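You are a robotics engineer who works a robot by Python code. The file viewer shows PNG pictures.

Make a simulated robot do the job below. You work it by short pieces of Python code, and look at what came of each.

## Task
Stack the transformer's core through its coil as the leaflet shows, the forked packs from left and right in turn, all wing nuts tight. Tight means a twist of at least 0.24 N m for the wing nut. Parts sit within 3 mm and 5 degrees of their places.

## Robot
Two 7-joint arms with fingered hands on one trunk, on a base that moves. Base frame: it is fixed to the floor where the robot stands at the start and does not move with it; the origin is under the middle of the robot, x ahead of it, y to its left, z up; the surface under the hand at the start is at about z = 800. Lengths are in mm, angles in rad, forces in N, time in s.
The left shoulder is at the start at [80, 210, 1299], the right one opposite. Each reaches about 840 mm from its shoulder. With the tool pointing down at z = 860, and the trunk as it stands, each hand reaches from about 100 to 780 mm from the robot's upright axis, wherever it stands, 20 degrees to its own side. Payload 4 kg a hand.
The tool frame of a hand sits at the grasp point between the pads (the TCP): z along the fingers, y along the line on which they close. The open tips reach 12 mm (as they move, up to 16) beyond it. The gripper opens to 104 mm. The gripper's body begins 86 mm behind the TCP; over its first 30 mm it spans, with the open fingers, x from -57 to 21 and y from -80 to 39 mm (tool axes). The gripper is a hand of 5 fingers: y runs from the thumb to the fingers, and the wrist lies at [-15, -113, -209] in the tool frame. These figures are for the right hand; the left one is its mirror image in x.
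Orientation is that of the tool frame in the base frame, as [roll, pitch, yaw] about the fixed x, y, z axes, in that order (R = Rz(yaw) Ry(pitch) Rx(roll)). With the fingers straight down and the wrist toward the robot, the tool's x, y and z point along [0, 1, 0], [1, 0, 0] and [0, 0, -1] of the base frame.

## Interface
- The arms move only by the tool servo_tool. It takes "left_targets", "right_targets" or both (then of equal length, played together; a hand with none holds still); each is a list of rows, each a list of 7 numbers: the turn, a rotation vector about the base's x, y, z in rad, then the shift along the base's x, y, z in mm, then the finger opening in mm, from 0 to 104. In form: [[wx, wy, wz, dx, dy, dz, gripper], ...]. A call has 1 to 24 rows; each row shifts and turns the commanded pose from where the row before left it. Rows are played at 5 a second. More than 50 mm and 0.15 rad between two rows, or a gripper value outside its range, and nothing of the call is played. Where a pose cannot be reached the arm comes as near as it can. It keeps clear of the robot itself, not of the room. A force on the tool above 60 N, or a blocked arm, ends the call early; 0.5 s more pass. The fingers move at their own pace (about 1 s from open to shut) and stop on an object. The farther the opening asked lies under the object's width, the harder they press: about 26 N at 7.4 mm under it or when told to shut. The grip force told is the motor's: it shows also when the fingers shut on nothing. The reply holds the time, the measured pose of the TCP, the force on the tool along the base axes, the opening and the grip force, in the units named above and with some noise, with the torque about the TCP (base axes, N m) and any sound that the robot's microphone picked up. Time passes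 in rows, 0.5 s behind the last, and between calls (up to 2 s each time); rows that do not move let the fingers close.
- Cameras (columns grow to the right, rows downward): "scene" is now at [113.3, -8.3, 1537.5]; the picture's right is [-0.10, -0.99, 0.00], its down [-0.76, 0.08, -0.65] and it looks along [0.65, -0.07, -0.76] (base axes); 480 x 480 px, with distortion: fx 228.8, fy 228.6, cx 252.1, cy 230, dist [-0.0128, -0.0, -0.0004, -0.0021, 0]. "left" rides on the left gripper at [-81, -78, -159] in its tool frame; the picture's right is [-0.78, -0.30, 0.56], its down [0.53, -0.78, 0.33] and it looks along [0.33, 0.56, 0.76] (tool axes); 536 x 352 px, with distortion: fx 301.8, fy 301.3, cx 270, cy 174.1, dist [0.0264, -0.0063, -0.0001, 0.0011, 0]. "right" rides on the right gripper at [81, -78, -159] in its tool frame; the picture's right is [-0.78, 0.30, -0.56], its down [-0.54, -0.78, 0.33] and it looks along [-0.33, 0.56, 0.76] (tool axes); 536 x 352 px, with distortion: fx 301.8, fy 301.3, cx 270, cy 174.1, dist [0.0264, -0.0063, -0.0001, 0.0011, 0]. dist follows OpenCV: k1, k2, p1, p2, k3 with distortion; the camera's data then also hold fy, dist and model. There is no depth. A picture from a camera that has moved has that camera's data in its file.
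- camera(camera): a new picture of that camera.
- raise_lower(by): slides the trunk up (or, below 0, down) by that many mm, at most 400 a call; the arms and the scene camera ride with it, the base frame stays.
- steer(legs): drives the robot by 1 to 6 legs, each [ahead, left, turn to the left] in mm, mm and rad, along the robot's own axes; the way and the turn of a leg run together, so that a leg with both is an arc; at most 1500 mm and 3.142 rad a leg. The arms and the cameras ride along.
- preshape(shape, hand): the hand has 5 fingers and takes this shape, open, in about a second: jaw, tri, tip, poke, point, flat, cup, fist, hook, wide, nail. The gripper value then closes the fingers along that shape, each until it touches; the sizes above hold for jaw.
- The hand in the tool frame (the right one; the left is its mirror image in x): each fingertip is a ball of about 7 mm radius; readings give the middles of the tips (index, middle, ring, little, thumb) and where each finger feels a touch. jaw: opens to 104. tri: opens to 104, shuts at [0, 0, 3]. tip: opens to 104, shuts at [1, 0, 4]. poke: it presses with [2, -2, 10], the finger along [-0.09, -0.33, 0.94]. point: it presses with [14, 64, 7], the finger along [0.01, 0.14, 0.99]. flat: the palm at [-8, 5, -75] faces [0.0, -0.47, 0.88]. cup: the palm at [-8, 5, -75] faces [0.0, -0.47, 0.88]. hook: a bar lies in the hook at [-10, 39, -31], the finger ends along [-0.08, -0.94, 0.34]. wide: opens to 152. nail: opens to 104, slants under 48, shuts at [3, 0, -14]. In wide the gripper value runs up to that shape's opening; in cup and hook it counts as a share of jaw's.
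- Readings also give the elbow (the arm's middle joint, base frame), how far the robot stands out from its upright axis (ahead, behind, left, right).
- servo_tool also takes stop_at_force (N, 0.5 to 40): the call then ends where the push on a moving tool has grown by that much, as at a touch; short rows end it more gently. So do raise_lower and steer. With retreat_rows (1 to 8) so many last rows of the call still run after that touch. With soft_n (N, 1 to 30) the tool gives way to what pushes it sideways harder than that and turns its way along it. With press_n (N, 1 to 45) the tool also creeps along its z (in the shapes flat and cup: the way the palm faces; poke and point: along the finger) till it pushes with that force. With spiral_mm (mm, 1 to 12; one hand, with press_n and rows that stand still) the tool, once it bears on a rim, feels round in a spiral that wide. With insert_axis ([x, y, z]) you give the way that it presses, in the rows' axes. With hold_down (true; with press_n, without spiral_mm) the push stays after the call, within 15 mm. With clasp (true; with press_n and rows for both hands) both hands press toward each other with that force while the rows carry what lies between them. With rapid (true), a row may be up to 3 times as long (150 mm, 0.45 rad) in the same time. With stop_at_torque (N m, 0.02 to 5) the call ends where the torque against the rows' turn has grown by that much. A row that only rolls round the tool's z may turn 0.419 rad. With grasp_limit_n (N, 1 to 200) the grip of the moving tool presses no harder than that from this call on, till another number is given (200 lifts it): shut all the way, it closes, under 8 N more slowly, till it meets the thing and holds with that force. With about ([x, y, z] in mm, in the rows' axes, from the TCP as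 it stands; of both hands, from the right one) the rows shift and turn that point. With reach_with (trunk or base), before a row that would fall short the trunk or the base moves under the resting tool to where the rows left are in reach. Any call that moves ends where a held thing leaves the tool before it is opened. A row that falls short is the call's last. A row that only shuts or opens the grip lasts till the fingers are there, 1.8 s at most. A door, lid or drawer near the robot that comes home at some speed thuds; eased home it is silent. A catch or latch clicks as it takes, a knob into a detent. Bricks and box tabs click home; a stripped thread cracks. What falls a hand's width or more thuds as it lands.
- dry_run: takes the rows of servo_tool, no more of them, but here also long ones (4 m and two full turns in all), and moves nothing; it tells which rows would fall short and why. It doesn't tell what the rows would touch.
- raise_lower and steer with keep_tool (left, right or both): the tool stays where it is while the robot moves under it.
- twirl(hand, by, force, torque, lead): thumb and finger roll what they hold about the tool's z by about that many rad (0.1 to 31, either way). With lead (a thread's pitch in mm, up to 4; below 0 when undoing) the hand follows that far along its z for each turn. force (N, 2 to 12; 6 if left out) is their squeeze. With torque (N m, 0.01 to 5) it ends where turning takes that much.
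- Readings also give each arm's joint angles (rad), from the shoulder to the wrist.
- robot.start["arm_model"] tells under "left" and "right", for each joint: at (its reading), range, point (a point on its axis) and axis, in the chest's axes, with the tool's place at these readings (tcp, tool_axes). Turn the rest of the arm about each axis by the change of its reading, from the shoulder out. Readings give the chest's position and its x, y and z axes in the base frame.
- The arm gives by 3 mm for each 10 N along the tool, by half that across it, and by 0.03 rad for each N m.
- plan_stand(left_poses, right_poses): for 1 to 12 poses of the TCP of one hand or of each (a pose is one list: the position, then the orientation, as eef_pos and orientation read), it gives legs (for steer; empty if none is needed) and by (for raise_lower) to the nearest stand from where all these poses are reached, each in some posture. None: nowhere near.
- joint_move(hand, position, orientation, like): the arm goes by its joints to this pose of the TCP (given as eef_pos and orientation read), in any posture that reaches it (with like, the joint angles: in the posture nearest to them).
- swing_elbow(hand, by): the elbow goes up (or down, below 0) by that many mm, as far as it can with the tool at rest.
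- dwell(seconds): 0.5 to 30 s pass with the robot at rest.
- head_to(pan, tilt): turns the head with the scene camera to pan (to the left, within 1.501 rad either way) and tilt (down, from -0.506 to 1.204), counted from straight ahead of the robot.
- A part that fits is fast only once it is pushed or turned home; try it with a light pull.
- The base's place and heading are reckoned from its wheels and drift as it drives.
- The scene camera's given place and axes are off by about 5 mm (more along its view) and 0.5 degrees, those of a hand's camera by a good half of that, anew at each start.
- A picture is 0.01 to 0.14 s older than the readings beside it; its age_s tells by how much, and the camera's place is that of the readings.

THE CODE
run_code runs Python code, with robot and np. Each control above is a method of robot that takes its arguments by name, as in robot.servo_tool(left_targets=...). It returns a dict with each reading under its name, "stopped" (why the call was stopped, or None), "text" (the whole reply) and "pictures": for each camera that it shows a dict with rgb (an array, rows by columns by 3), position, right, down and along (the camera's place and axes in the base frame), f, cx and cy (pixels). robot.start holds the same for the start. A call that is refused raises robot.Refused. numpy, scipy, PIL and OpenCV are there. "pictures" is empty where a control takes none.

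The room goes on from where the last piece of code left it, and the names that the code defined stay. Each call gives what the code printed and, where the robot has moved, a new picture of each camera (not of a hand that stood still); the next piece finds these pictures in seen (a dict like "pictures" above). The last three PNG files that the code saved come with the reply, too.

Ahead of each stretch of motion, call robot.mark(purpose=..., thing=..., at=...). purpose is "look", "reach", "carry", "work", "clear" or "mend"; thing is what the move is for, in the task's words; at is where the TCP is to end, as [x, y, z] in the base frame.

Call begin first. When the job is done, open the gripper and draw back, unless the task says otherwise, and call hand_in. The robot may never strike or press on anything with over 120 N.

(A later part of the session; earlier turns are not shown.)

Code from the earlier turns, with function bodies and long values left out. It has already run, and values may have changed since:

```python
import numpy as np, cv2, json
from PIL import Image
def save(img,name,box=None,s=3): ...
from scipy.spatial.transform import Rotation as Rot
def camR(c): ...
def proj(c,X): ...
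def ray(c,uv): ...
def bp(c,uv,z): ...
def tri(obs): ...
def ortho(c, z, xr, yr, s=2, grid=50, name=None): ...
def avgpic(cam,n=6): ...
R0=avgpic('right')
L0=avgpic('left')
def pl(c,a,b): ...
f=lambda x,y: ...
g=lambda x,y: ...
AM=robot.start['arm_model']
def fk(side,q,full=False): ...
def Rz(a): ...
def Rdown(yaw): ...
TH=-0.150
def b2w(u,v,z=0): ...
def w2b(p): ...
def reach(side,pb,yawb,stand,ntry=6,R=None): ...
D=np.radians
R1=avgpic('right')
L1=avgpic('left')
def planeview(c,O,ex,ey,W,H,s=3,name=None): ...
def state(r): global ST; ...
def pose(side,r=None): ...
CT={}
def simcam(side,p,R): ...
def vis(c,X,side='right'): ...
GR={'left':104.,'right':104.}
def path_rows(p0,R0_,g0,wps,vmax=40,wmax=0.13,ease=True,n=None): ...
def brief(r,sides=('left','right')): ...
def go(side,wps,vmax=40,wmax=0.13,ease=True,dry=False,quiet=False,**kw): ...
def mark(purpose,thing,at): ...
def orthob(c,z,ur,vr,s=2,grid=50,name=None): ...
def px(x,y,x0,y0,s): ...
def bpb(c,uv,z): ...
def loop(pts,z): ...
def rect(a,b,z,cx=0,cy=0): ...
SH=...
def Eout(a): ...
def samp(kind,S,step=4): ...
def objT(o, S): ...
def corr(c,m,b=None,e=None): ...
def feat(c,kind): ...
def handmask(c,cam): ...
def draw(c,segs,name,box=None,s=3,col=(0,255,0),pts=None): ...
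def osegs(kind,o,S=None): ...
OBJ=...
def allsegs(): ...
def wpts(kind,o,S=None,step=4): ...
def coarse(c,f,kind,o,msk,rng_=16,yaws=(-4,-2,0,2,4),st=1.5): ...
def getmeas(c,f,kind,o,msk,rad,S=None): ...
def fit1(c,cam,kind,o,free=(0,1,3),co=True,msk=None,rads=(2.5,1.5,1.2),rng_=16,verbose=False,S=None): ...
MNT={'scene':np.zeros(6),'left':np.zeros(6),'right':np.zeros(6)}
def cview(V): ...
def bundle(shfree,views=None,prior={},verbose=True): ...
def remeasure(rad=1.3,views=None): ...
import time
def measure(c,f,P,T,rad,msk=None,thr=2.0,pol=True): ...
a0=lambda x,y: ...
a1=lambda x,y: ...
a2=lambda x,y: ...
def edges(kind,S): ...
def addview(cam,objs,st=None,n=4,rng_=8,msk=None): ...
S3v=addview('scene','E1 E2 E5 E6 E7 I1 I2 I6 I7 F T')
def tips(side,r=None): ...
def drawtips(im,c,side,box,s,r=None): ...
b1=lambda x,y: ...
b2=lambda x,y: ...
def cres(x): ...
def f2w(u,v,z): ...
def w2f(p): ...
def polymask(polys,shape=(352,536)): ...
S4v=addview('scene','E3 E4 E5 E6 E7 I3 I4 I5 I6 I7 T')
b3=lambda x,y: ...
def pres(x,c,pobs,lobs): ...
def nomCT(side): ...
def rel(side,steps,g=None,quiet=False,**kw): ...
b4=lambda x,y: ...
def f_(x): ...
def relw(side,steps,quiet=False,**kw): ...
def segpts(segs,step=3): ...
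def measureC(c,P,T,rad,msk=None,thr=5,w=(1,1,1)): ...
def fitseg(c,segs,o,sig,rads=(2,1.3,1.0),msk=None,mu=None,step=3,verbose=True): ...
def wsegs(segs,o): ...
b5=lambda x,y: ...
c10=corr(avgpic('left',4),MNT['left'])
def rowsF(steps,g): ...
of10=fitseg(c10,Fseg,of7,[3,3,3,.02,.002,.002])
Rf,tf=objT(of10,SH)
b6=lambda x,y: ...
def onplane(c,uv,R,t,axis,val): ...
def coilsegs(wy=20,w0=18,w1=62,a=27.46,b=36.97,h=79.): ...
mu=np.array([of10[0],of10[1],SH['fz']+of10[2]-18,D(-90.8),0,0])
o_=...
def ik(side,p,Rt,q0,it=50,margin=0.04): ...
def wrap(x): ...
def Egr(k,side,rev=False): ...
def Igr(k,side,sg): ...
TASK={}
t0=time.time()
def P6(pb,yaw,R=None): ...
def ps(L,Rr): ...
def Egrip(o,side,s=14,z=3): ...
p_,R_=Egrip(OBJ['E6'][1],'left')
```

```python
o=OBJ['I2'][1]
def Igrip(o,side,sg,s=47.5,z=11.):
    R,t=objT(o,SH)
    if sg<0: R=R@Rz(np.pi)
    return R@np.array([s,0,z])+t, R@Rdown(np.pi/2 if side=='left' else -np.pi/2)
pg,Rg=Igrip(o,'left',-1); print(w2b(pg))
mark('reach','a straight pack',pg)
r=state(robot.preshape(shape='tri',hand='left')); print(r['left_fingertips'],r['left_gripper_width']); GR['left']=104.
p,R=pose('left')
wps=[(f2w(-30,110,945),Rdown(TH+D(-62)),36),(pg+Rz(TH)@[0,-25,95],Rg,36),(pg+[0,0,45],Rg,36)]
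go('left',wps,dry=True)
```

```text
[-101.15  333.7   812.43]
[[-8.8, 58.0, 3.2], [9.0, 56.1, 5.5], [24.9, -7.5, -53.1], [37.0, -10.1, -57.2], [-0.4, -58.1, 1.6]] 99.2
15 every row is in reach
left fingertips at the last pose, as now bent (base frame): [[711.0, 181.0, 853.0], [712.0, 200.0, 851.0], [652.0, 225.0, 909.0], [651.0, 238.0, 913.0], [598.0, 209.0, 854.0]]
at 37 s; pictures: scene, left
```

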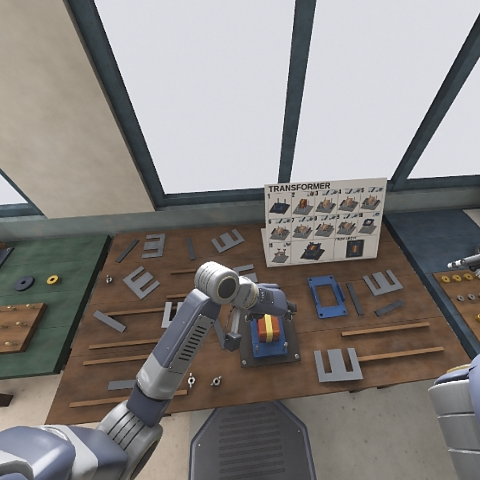

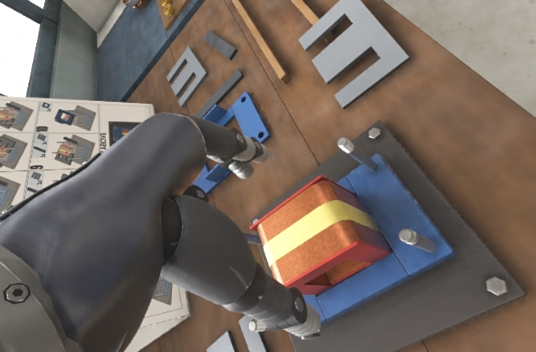

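```python
pg,Rg=Igrip(OBJ['I2'][1],'left',-1,s=46.3)
wps=[(f2w(-30,110,945),Rdown(TH+D(-62)),36),(pg+Rz(TH)@[0,-25,95],Rg,36),(pg+[0,0,35],Rg,36)]
r=go('left',wps); print(r['left_fingertips'])
CTS={'left':[],'right':[]}
def logct(side,c,r):
    p,R=pose(side,r); F=R.T@np.array(r[side+'_ft_force'])
    CTS[side].append((R.T@(c['position']-p),camR(c)@R))
logct('left',L0,robot.start); logct('right',R0,robot.start); CTS['left'].append(CT['left']); CTS['right'].append(CT['right'])
def ct(side):
    t=np.mean([x[0] for x in CTS[side]],0); M=Rot.from_matrix(np.array([x[1] for x in CTS[side]])).mean().as_matrix(); return t,M
def snap(side,log=False,n=4):
    raw=avgpic(side,n)
    if log: logct(side,raw,ST)
    t,M=ct(side); R=camR(raw).T@M; R=Rot.from_matrix(R).as_matrix(); p=raw['position']-R@t
    c=corr(raw,MNT[side]); c['hp'],c['hR'],c['raw']=p,R,raw
    return c
c=snap('left',True); print(ct('left'),w2b(c['hp']))
box=(170,110,470,352)
Image.fromarray(drawtips(draw(c,osegs(*OBJ['I2']),None,box,5),c,'left',box,5)).save('l.png')
```

```text
left p [654.5 200.6 848.1] bench [-102.57  334.02  848.1 ] yaw -0.68 zaxis [ 0.    0.01 -1.  ] F [0.0, 0.3, 0.4] M [-0.01, -0.01, 0.01] w 35.7 gf 0.0
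t 40.9 stopped: None ["left joints allow a turn about the tool's z of: [3.316, -0.175]"]
[[-9.3, 25.2, 3.7], [9.2, 25.4, 3.8], [25.4, -7.1, -56.2], [35.8, -8.1, -61.4], [-0.4, -25.5, 2.9]]
(array([ -81.69,  -79.28, -159.23]), array([[-0.78, -0.3 ,  0.56],
       [ 0.54, -0.78,  0.33],
       [ 0.33,  0.56,  0.76]])) [-102.89  332.55  847.98]
at 41 s; pictures: scene, left, l.png
```

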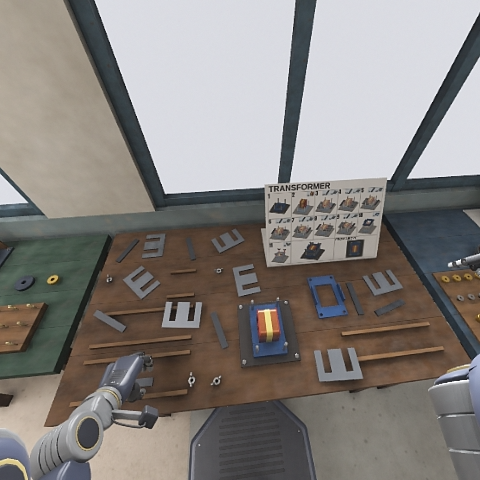

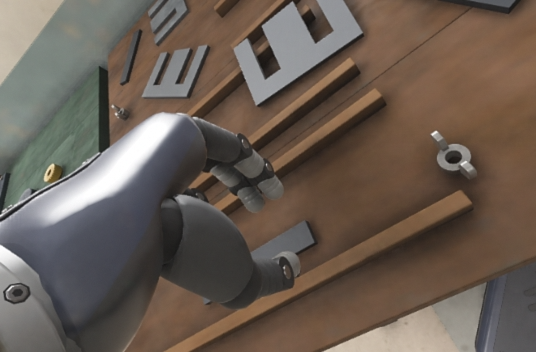

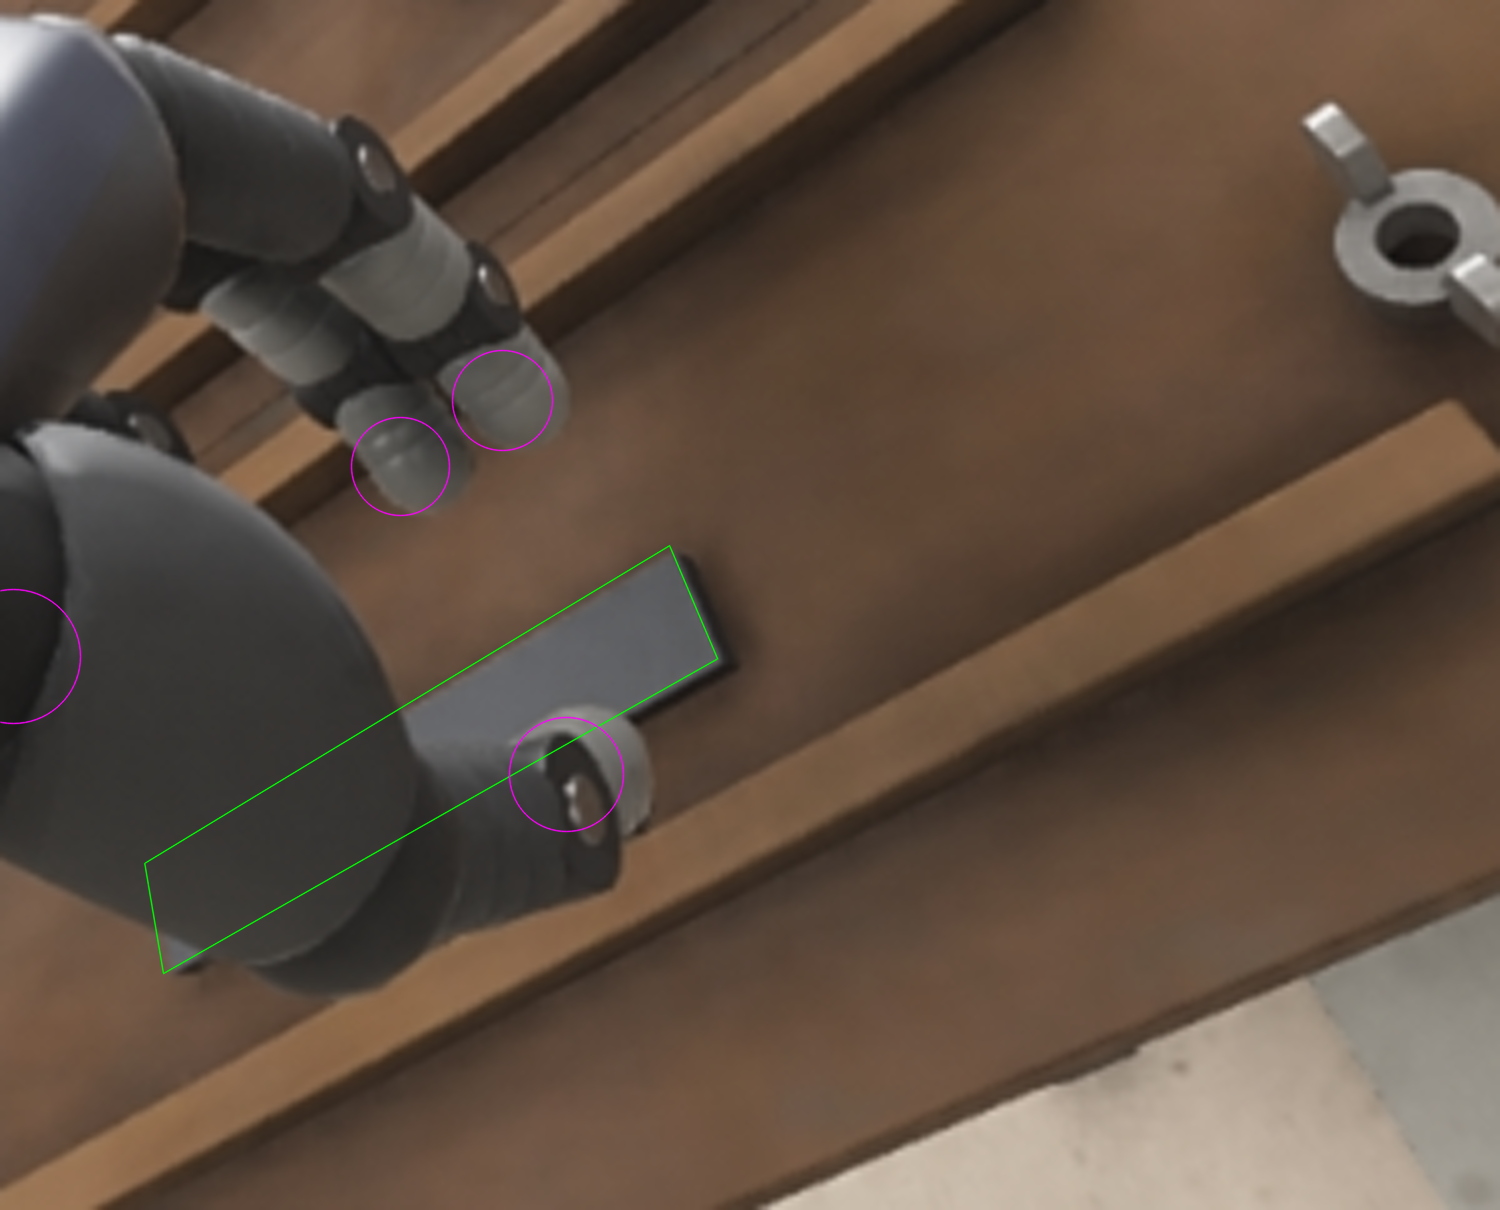

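```python
def tipsc(c,side,r=None): return np.array((r or ST)[side+'_fingertips'])@c['hR'].T+c['hp']
def drawtips(im,c,side,box,s,r=None):
    x0,y0=(box[:2] if box else (0,0))
    for X in tipsc(c,side,r):
        q=(proj(c,X)-[x0,y0]+.5)*s-.5; rad=7*c['f']/((X-c['position'])@c['along'])*s
        cv2.circle(im,(int(q[0]),int(q[1])),int(rad),(255,0,255),1,cv2.LINE_AA)
    return im
def show(c,side,segs,box,s,name='l.png'):
    Image.fromarray(drawtips(draw(c,segs,None,box,s),c,side,box,s)).save(name)
def selfmask(side,r=None,pad=3):
    """rough outline of the own hand in its picture"""
    r=r or ST; t,M=ct(side); cc=dict(L1 if side=='left' else R1); cc['position']=t; cc['right'],cc['down'],cc['along']=M; cc=corr(cc,MNT[side])
    sg=-1 if side=='left' else 1
    m=np.zeros((352,536),np.uint8)
    body=np.array([(330,128),(350,114),(385,118),(440,160),(536,218),(536,352),(382,352),(368,275),(330,200)])
    if side=='left': body=body*[-1,1]+[536,0]
    cv2.fillPoly(m,[body.astype(np.int32)],1)
    T=np.array(r[side+'_fingertips'])
    def caps(A,B_,ra,rb):
        for s in np.linspace(0,1,14):
            X=A+(B_-A)*s; q=proj(cc,X); rad=(ra+(rb-ra)*s)*cc['f']/((X-cc['position'])@cc['along'])
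            cv2.circle(m,(int(q[0]),int(q[1])),int(rad+pad),1,-1)
    for i in range(4):
        kn=np.array([sg*(8-17*i),32,-72.]); mid=(T[i]+kn)/2+np.array([0,8+max(0,(40-T[i][1]))*.3,3])
        caps(T[i],mid,8,10); caps(mid,kn,10,12)
    tb=np.array([sg*6,-28,-80.]); mid=np.array([sg*3,T[4][1]*0.55-27,-38.]); dip=np.array([T[4][0],T[4][1]-9,-14.])
    caps(T[4],dip,8.5,10); caps(dip,mid,10,14); caps(mid,tb,16,17)
    return m
sm=selfmask('left')
im=c['rgb'].copy(); im[sm>0]=im[sm>0]*0.6+np.array([100,0,0]); save(im,'r.png',None,2.5)
oi,mm,e=fit1(c,'left','I',OBJ['I2'][1],co=False,msk=sm,verbose=True)
o2,mm,e=fit1(c,'left','E',OBJ['E2'][1],free=(0,1,2,3),co=True,rng_=5,msk=sm,verbose=True); print(OBJ['E2'][1][:3])
show(c,'left',osegs('I',oi),(170,110,470,352),5)
```

```text
fit I [-101.67  380.58    0.  ] [89.49  0.    0.  ] n 19 med 0.05
fit E [ 52.49 263.64   4.77] [ -6.08   1.24 -12.94] n 128 med 0.08
[ 53.21 264.31   5.52]
at 41 s; pictures: r.png, l.png
```

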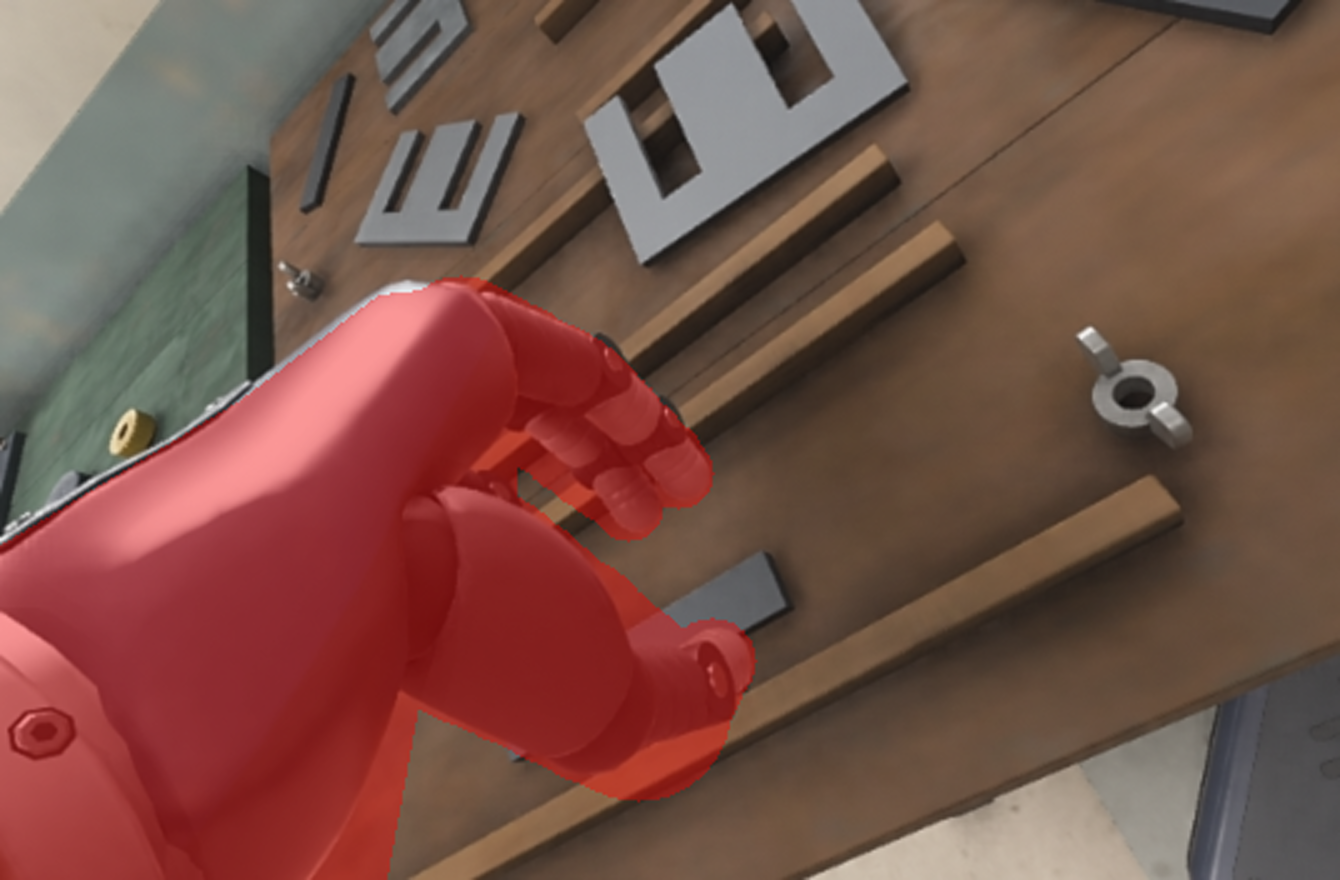

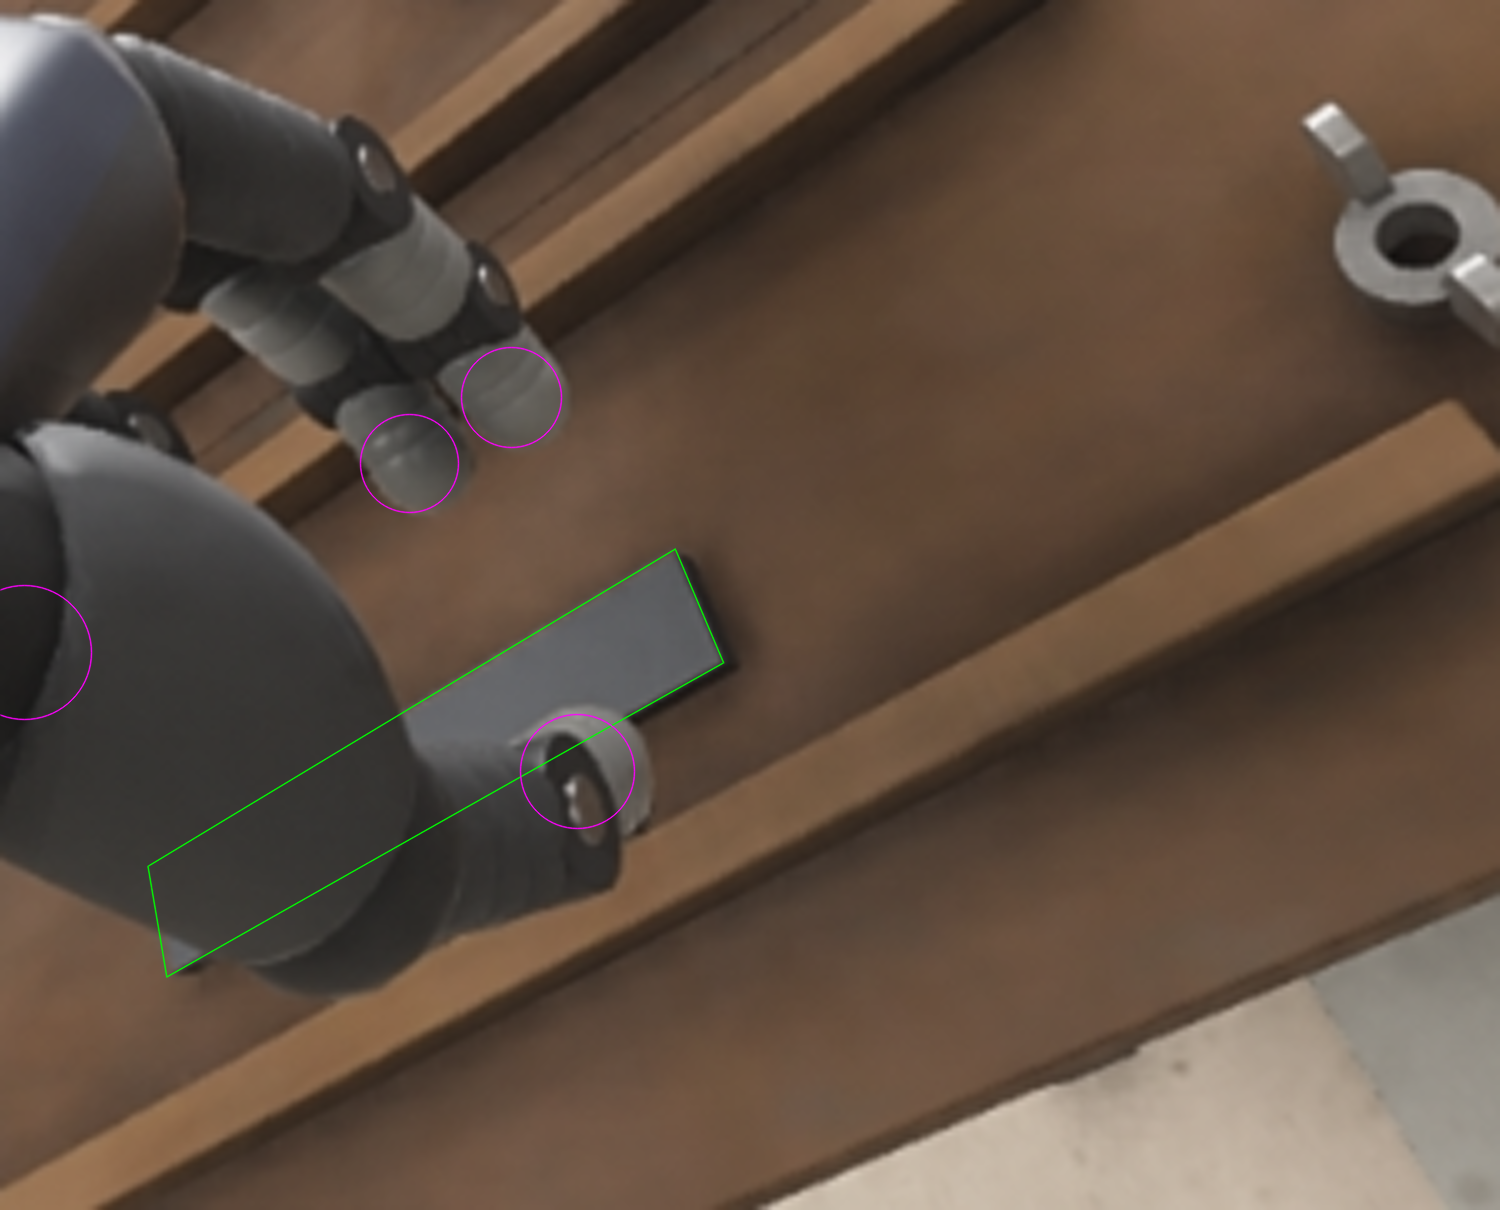

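```python
def runrows(side,rows,quiet=False,**kw):
    r=state(robot.servo_tool(**{side+'_targets':rows},**kw)); GR[side]=rows[-1][6]
    if not quiet: brief(r,(side,))
    return r
def gofrom(side,c,wps,vmax=40,wmax=0.13,ease=True,n=None,**kw):
    return runrows(side,path_rows(c['hp'],c['hR'],GR[side],wps,vmax,wmax,ease,n),**kw)
pg,Rg=Igrip(oi,'left',-1,s=45.8)
r=gofrom('left',c,[(pg+[0,0,16],Rg,33),(pg+[0,0,5],Rg,33)],vmax=16)
r=relw('left',[(0,0,-2)]*5,stop_at_force=2); print(r['left_fingertips'])
c=snap('left')
oi2,mm,e=fit1(c,'left','I',oi,co=False,msk=selfmask('left'),verbose=True)
print('hand',w2b(c['hp']),'target',w2b(Igrip(oi2,'left',-1,s=45.8)[0]))
show(c,'left',osegs('I',oi2),(200,140,360,330),7)
```

```text
left p [656.8 201.3 824.9] bench [-100.4   335.06  824.9 ] yaw -0.62 zaxis [-0.01 -0.   -1.  ] F [-3.2, -0.3, 24.6] M [0.03, 0.75, 0.0] w 36.1 gf 0.1
t 42.1 stopped: None ['left_touch: [-, -, -, -, [-3.5, -28.8, 11.5]]', "left joints allow a turn about the tool's z of: [3.665, -0.175]"]
left p [658.2 201.9 825.5] bench [-99.1  335.86 825.5 ] yaw -0.5 zaxis [-0.01 -0.   -1.  ] F [0.0, -0.2, 0.3] M [0.02, 0.01, 0.02] w 32.0 gf 0.1
t 43.0 stopped: stopped in row 2 (left hand): the force on the tool changed by as much as was asked; the commanded pose now lies on the row's line, as far along as the tool got ["left joints allow a turn about the tool's z of: [3.491, -0.175]", "stopped in row 2 (left hand): the force on the tool changed by as much as was asked; the commanded pose now lies on the row's line, as far along as the tool got"]
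[[-8.4, 22.5, 4.7], [8.8, 24.0, 2.8], [25.4, -7.1, -56.2], [36.9, -8.1, -61.4], [-0.3, -22.7, 3.2]]
fit I [-100.86  381.51    0.  ] [89.69  0.    0.  ] n 21 med 0.07
hand [-99.94 335.78 826.75] target [-101.11  335.71  812.43]
at 43 s; pictures: scene, left, l.png
```

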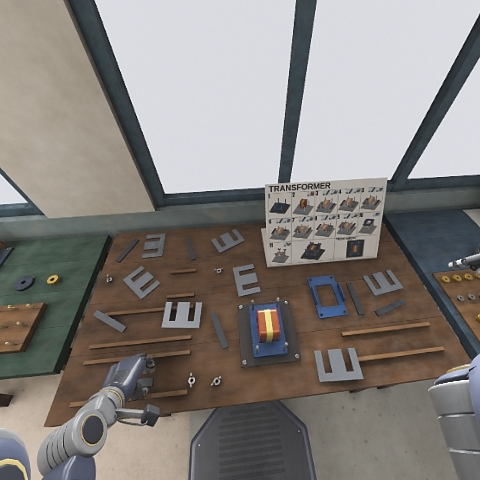

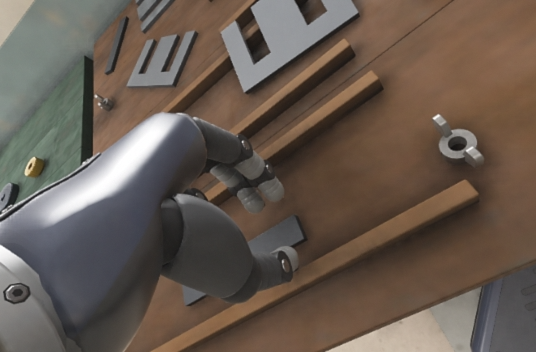

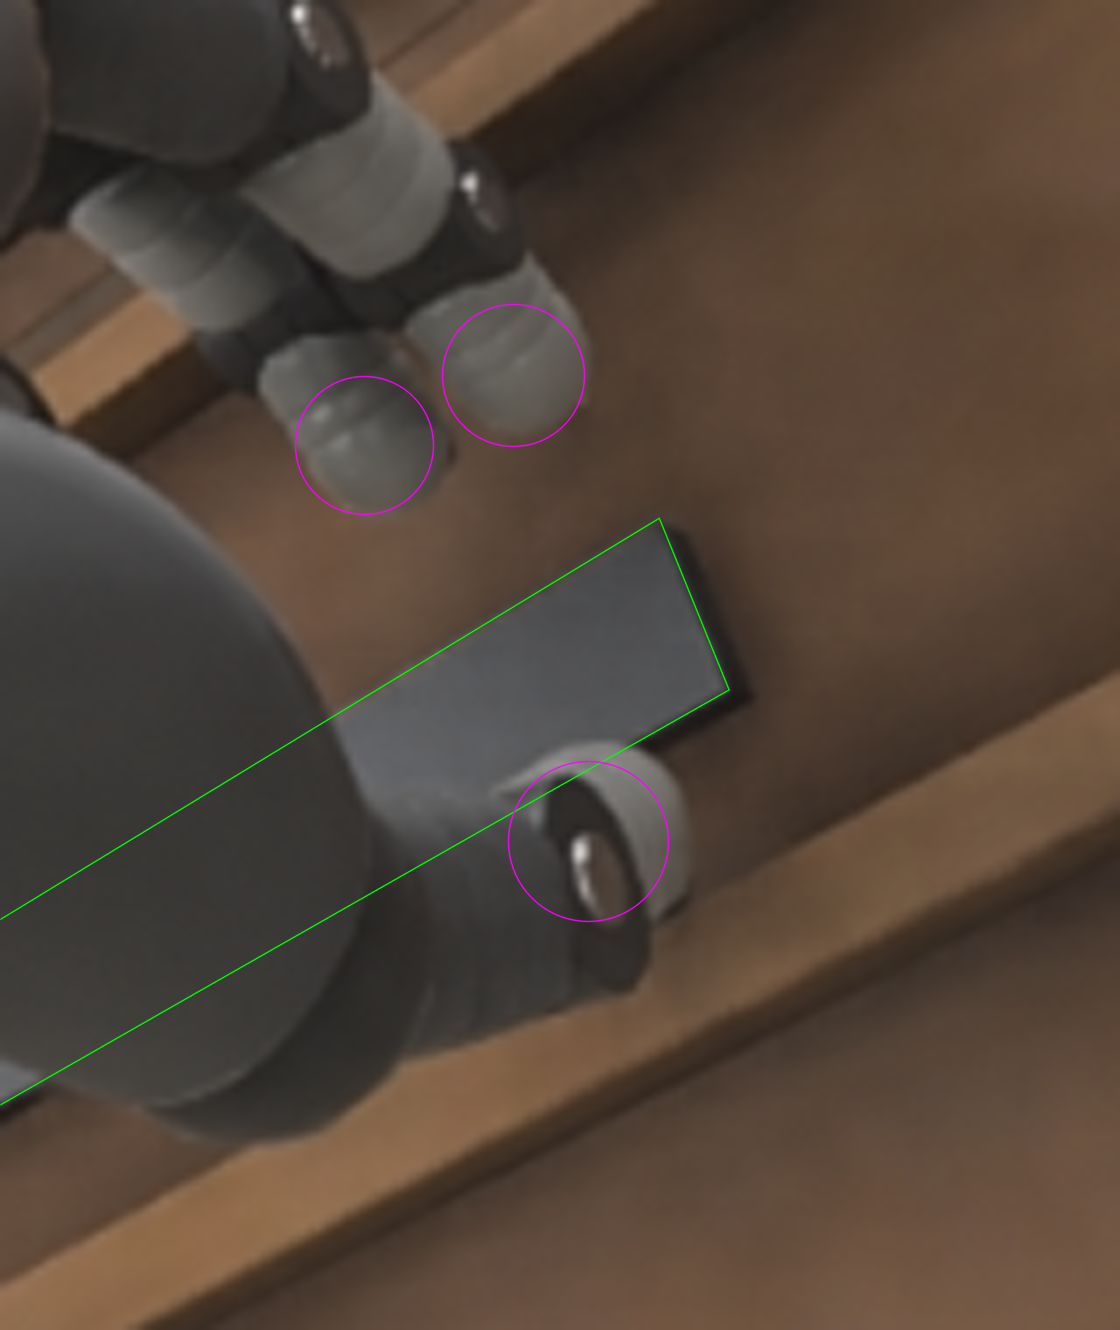

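```python
b7=lambda x,y:px(x,y,200,140,7)
for q in [(1120,672),(720,885),(1120,775),(0,1283),(130,1330)]: print(bpb(c,b7(*q),813.4))
print('strip2',[bpb(c,b7(*q),813.4) for q in [(470,137),(660,0),(425,92)]])
print('I corners',[bpb(c,b7(*q),807.4) for q in [(659,520),(729,690)]])
for t in (4,5,6,7): print(t,bpb(c,b7(752,697),807.4-t))
orthob(S4v['c'] if False else cview(S4v),813,(-200,260),(180,600),3,grid=20,name='s.png');
orthob(cview(S3v),813,(-200,200),(-560,-60),3,grid=20,name='r.png');
```

```text
[-128.31  289.74  813.4 ]
[-128.2   329.98  813.4 ]
[-135.57  293.67  813.4 ]
[-128.85  420.33  813.4 ]
[-138.74  404.96  813.4 ]
strip2 [array([-43.18, 325.52, 813.4 ]), array([-43.02, 299.48, 813.4 ]), array([-34.14, 328.57, 813.4 ])]
I corners [array([-91.85, 324.46, 807.4 ]), array([-110.72,  324.48,  807.4 ])]
4 [-110.9   324.14  803.4 ]
5 [-110.51  324.52  802.4 ]
6 [-110.13  324.9   801.4 ]
7 [-109.75  325.28  800.4 ]
at 43 s; pictures: s.png, r.png
```

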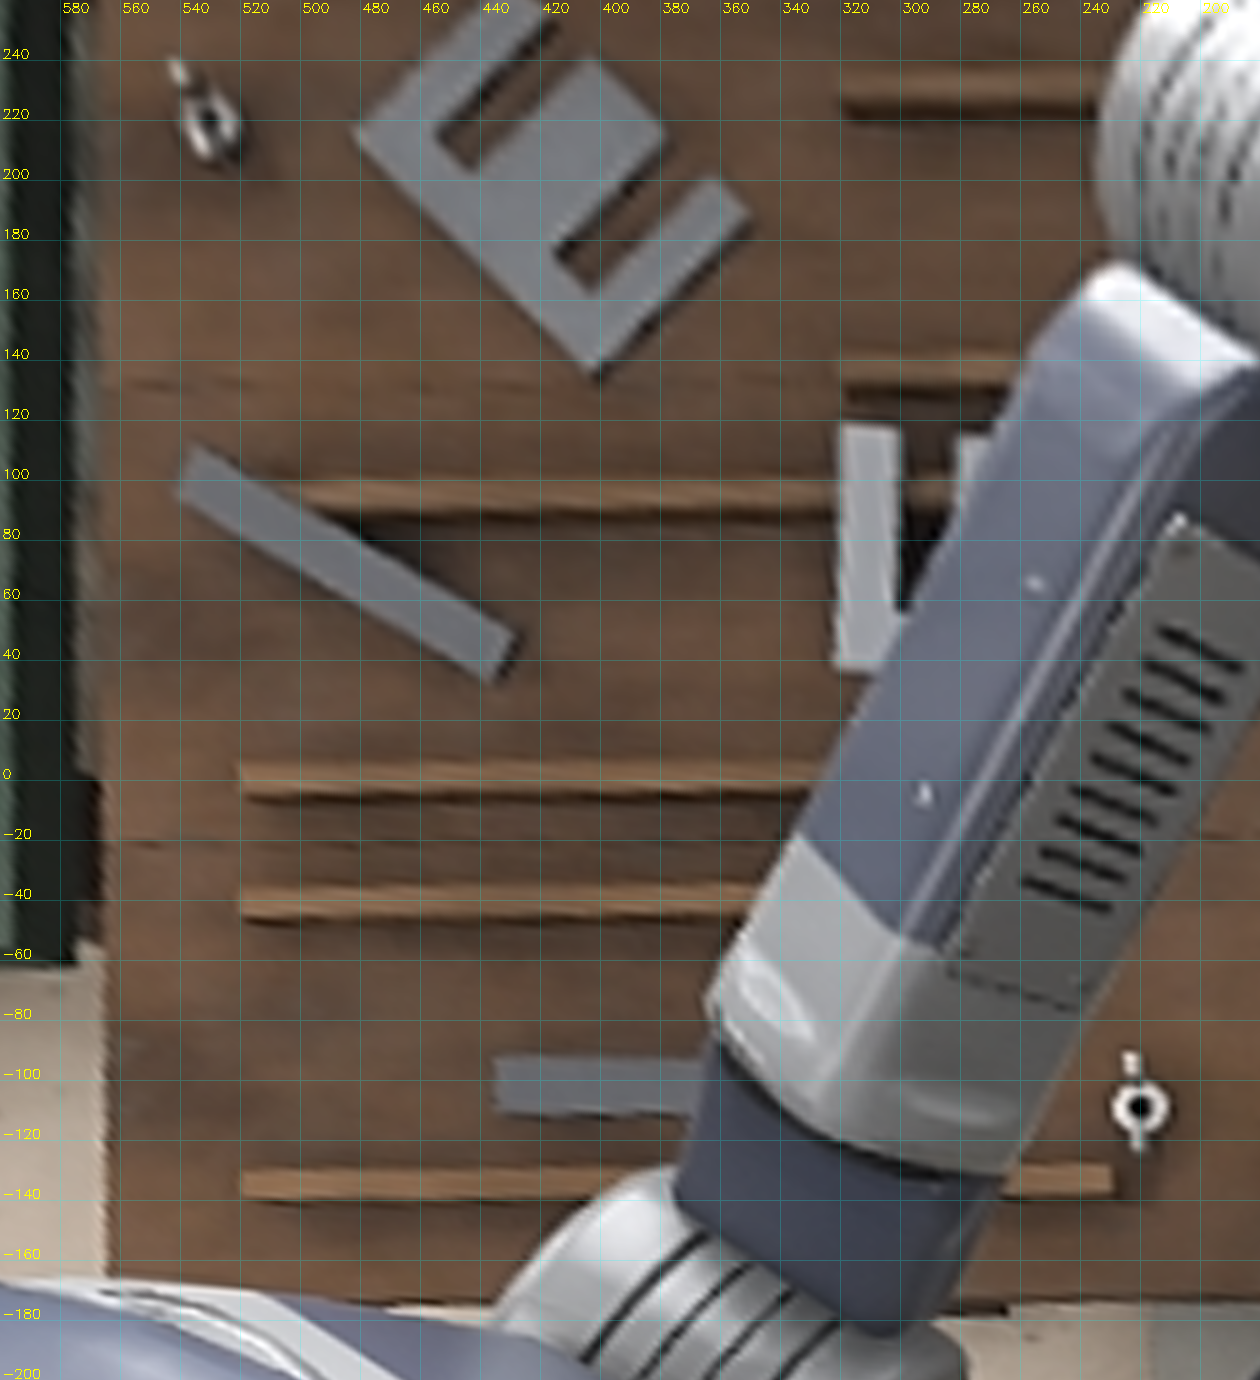

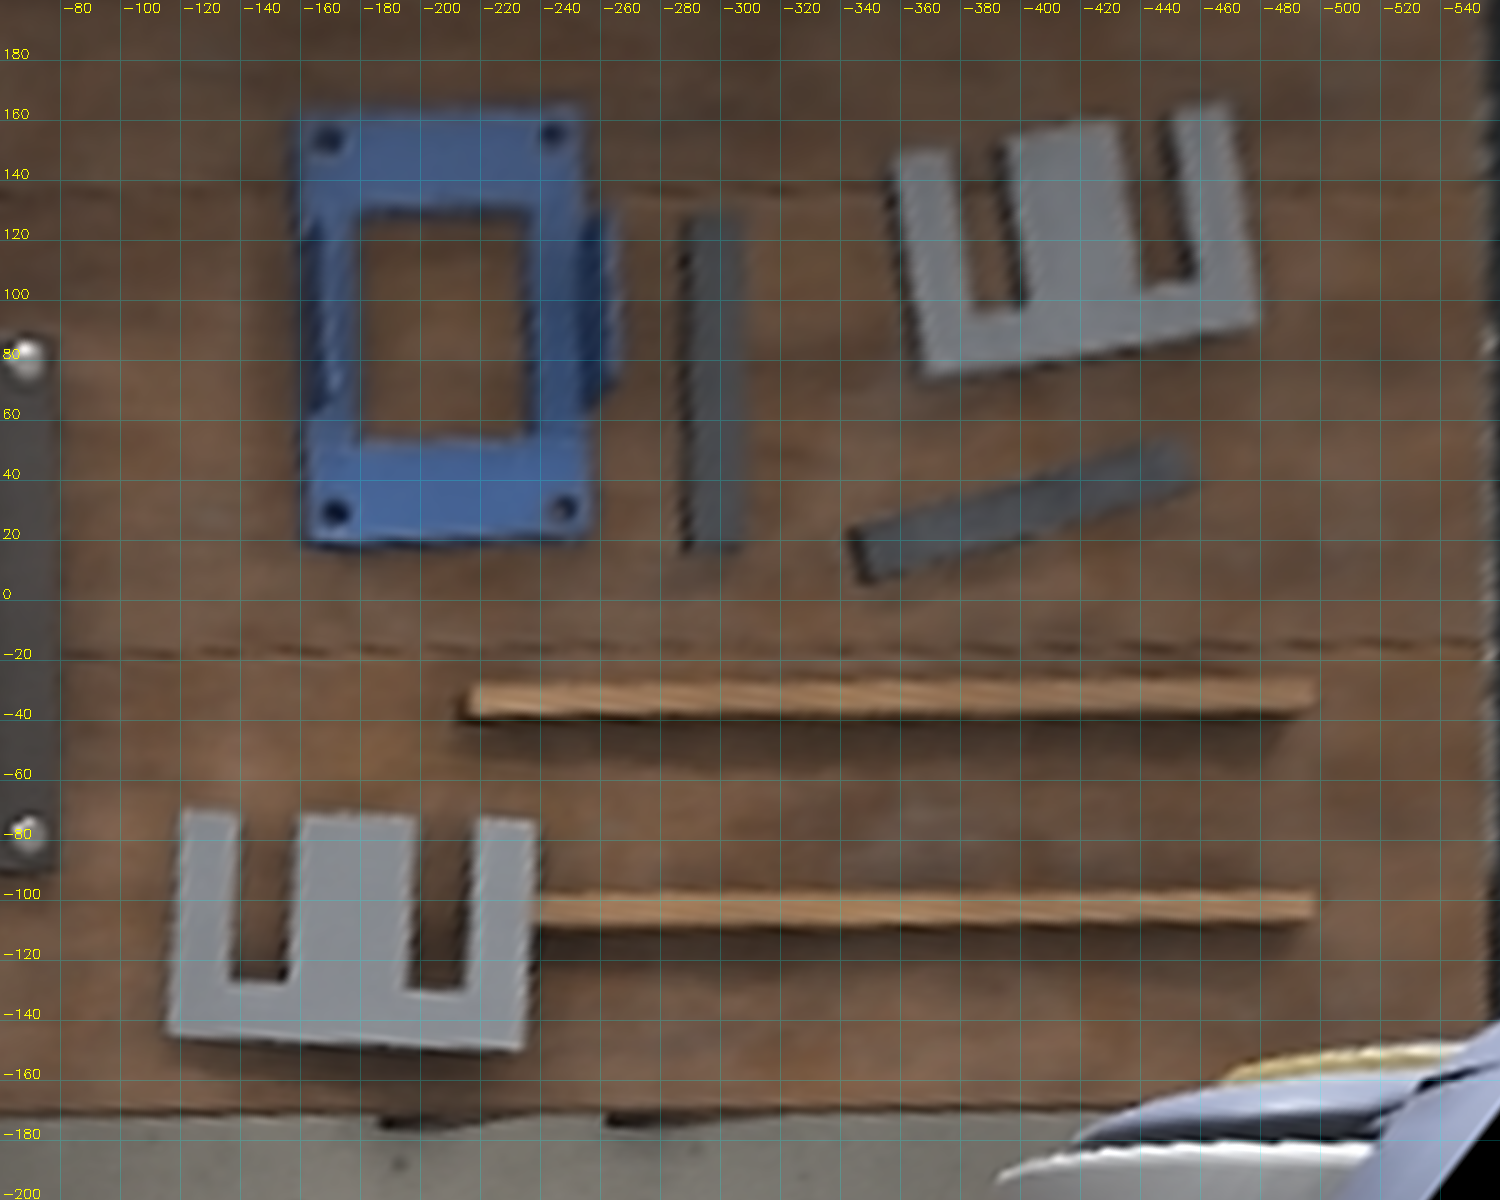

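```python
r=relw('left',[(2.0,0,1,0,0,0,26)],quiet=True)
r=relw('left',[(0,0,-4),(0,0,-4),(0,0,-2),(0,0,-2),(0,0,-2),(0,0,-2),(0,0,-2)],stop_at_force=2); print(r['left_fingertips'])
c=snap('left')
oi2,mm,e=fit1(c,'left','I',oi,co=False,msk=selfmask('left'),verbose=True)
print('hand',w2b(c['hp']),'target',w2b(Igrip(oi2,'left',-1,s=45.8)[0]))
show(c,'left',osegs('I',oi2),(200,140,360,330),7)
```

```text
left p [658.1 202.  816.5] bench [-99.22 335.95 816.5 ] yaw -0.5 zaxis [-0. -0. -1.] F [1.7, 0.1, 1.2] M [-0.01, 0.02, -0.04] w 25.6 gf 0.1
t 45.5 stopped: stopped in row 7 (left hand): the force on the tool changed by as much as was asked; the commanded pose now lies on the row's line, as far along as the tool got ['left_touch: [-, -, -, -, [0.9, -29.3, 1.8]]', "left joints allow a turn about the tool's z of: [3.665, -0.175]", "stopped in row 7 (left hand): the force on the tool changed by as much as was asked; the commanded pose now lies on the row's line, as far along as the tool got"]
[[-9.3, 20.4, 3.8], [8.8, 20.0, 4.4], [24.9, -6.8, -55.7], [35.9, -7.9, -62.0], [0.0, -20.0, 3.6]]
fit I [-100.61  381.25    0.  ] [89.44  0.    0.  ] n 22 med 0.11
hand [-98.28 335.97 816.07] target [-101.05  335.45  812.43]
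at 46 s; pictures: scene, left, l.png
```

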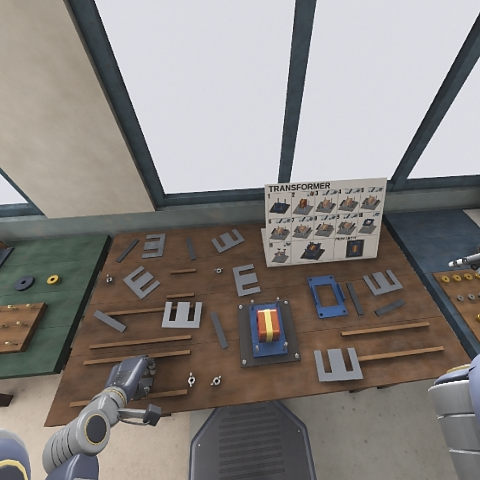

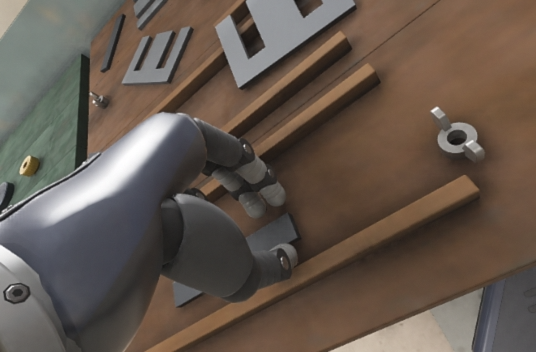

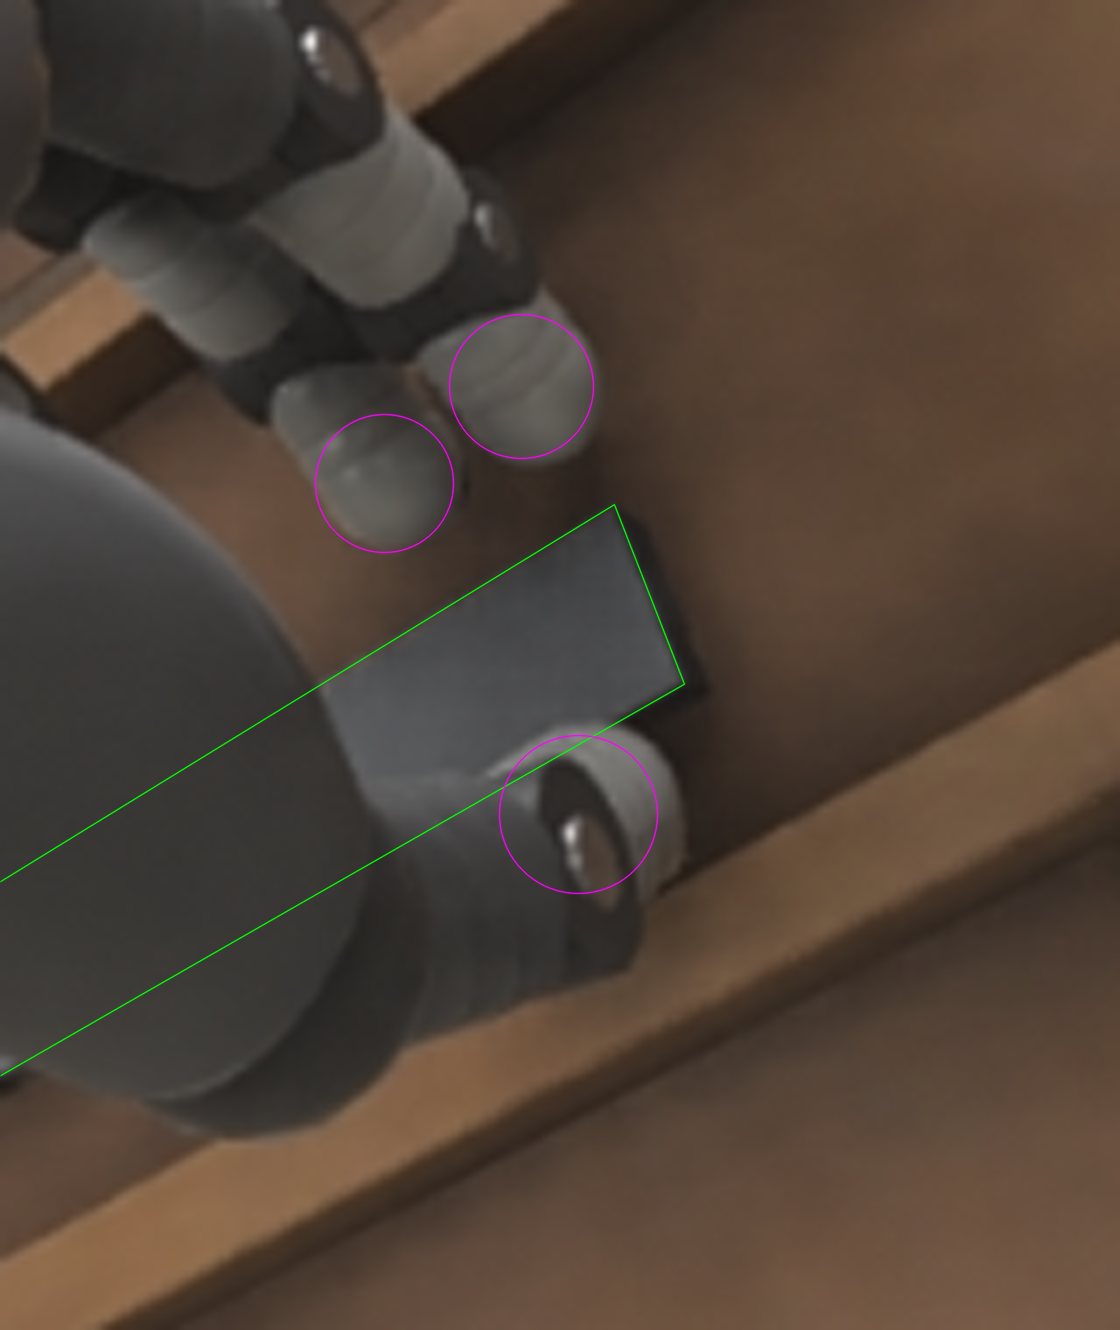

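```python
r=relw('left',[(2.0,0,-1),(1.0,0,-1.5),(0,0,-1.5),(0,0,-1.5),(0,0,-1.5)],stop_at_force=3); print(r['left_fingertips'])
c=snap('left')
oi2,mm,e=fit1(c,'left','I',oi2,co=True,rng_=4,msk=selfmask('left'),verbose=True)
print('hand',w2b(c['hp']),'target',w2b(Igrip(oi2,'left',-1,s=45.8)[0]))
show(c,'left',osegs('I',oi2),(200,140,360,330),5)
```

```text
left p [660.4 203.1 814. ] bench [-97.11 337.38 814.  ] yaw -0.5 zaxis [-0. -0. -1.] F [0.5, -0.8, 0.0] M [-0.01, -0.01, 0.01] w 24.7 gf 0.0
t 47.1 stopped: stopped in row 5 (left hand): the force on the tool changed by as much as was asked; the commanded pose now lies on the row's line, as far along as the tool got ["left joints allow a turn about the tool's z of: [3.491, -0.175]", "stopped in row 5 (left hand): the force on the tool changed by as much as was asked; the commanded pose now lies on the row's line, as far along as the tool got"]
[[-9.3, 20.4, 3.8], [8.8, 20.0, 4.4], [24.9, -6.8, -55.7], [35.9, -7.9, -62.0], [0.0, -21.5, 3.3]]
fit I [-100.09  381.51    0.  ] [89.64  0.    0.  ] n 23 med 0.07
hand [-95.39 336.01 815.09] target [-100.38  335.71  812.43]
at 47 s; pictures: scene, l.png
```

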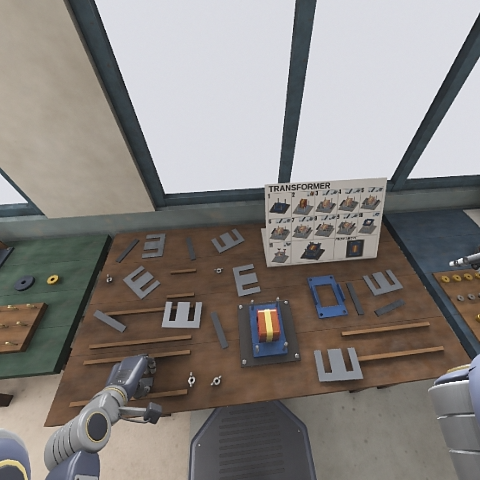

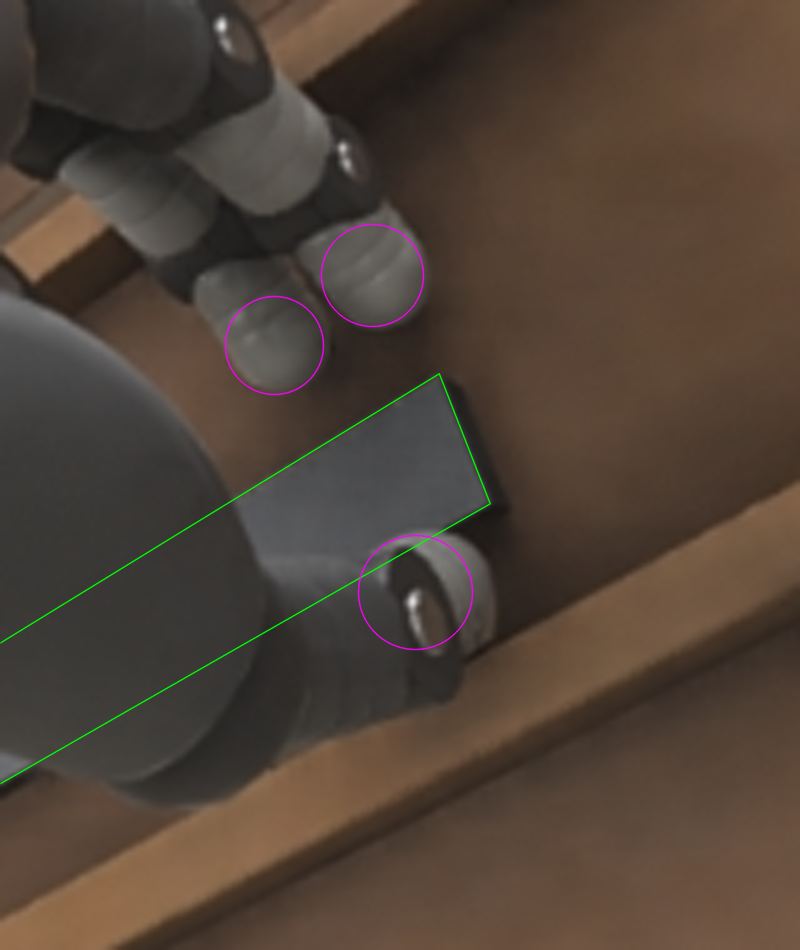

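```python
r=relw('left',[(0,0,0,0,0,0,0),(0,0,0),(0,0,0)],press_n=2); print(r['left_fingertips'])
c=snap('left'); show(c,'left',[],(150,140,360,330),4,'s.png')
mark('carry','a straight pack',f2w(-46,-41,838))
r=relw('left',[(0,0,6),(0,0,8),(0,0,8)]); print(r['left_fingertips'])
c=snap('left'); show(c,'left',[],(150,140,360,330),5)
```

```text
left p [661.1 201.5 814.9] bench [-96.18 335.9  814.9 ] yaw -0.5 zaxis [-0. -0. -1.] F [-1.0, 0.9, 2.2] M [0.0, 0.02, 0.0] w 9.0 gf 11.9
t 49.2 stopped: None ['left_mean force: [-0.97, 0.3, 3.33]', 'left_touch: [[-8.8, 6.9, 9.9], [7.3, 5.9, 10.2], -, -, [5.2, -11.8, 10.6]]', 'right_mean force: [0.1, -0.48, 0.26]', "left joints allow a turn about the tool's z of: [3.491, -0.175]"]
[[-7.8, 6.3, 2.9], [9.1, 9.0, 3.2], [25.2, -7.4, -59.3], [35.7, -6.4, -65.7], [0.6, -10.9, 2.4]]
left p [661.  201.1 835.8] bench [-96.22 335.49 835.8 ] yaw -0.5 zaxis [-0. -0. -1.] F [0.6, -0.5, -0.9] M [-0.02, 0.01, -0.02] w 7.3 gf 21.0
t 50.3 stopped: None ['left_touch: [[-7.1, 11.5, 10.4], -, -, -, [-0.3, -4.4, 7.5]]', "left joints allow a turn about the tool's z of: [3.316, -0.175]"]
[[-9.3, 10.0, 4.1], [9.4, 2.9, 0.1], [24.7, -4.7, -62.7], [35.8, -6.2, -68.2], [1.0, -5.4, -0.4]]
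at 50 s; pictures: scene, left, s.png, l.png
```

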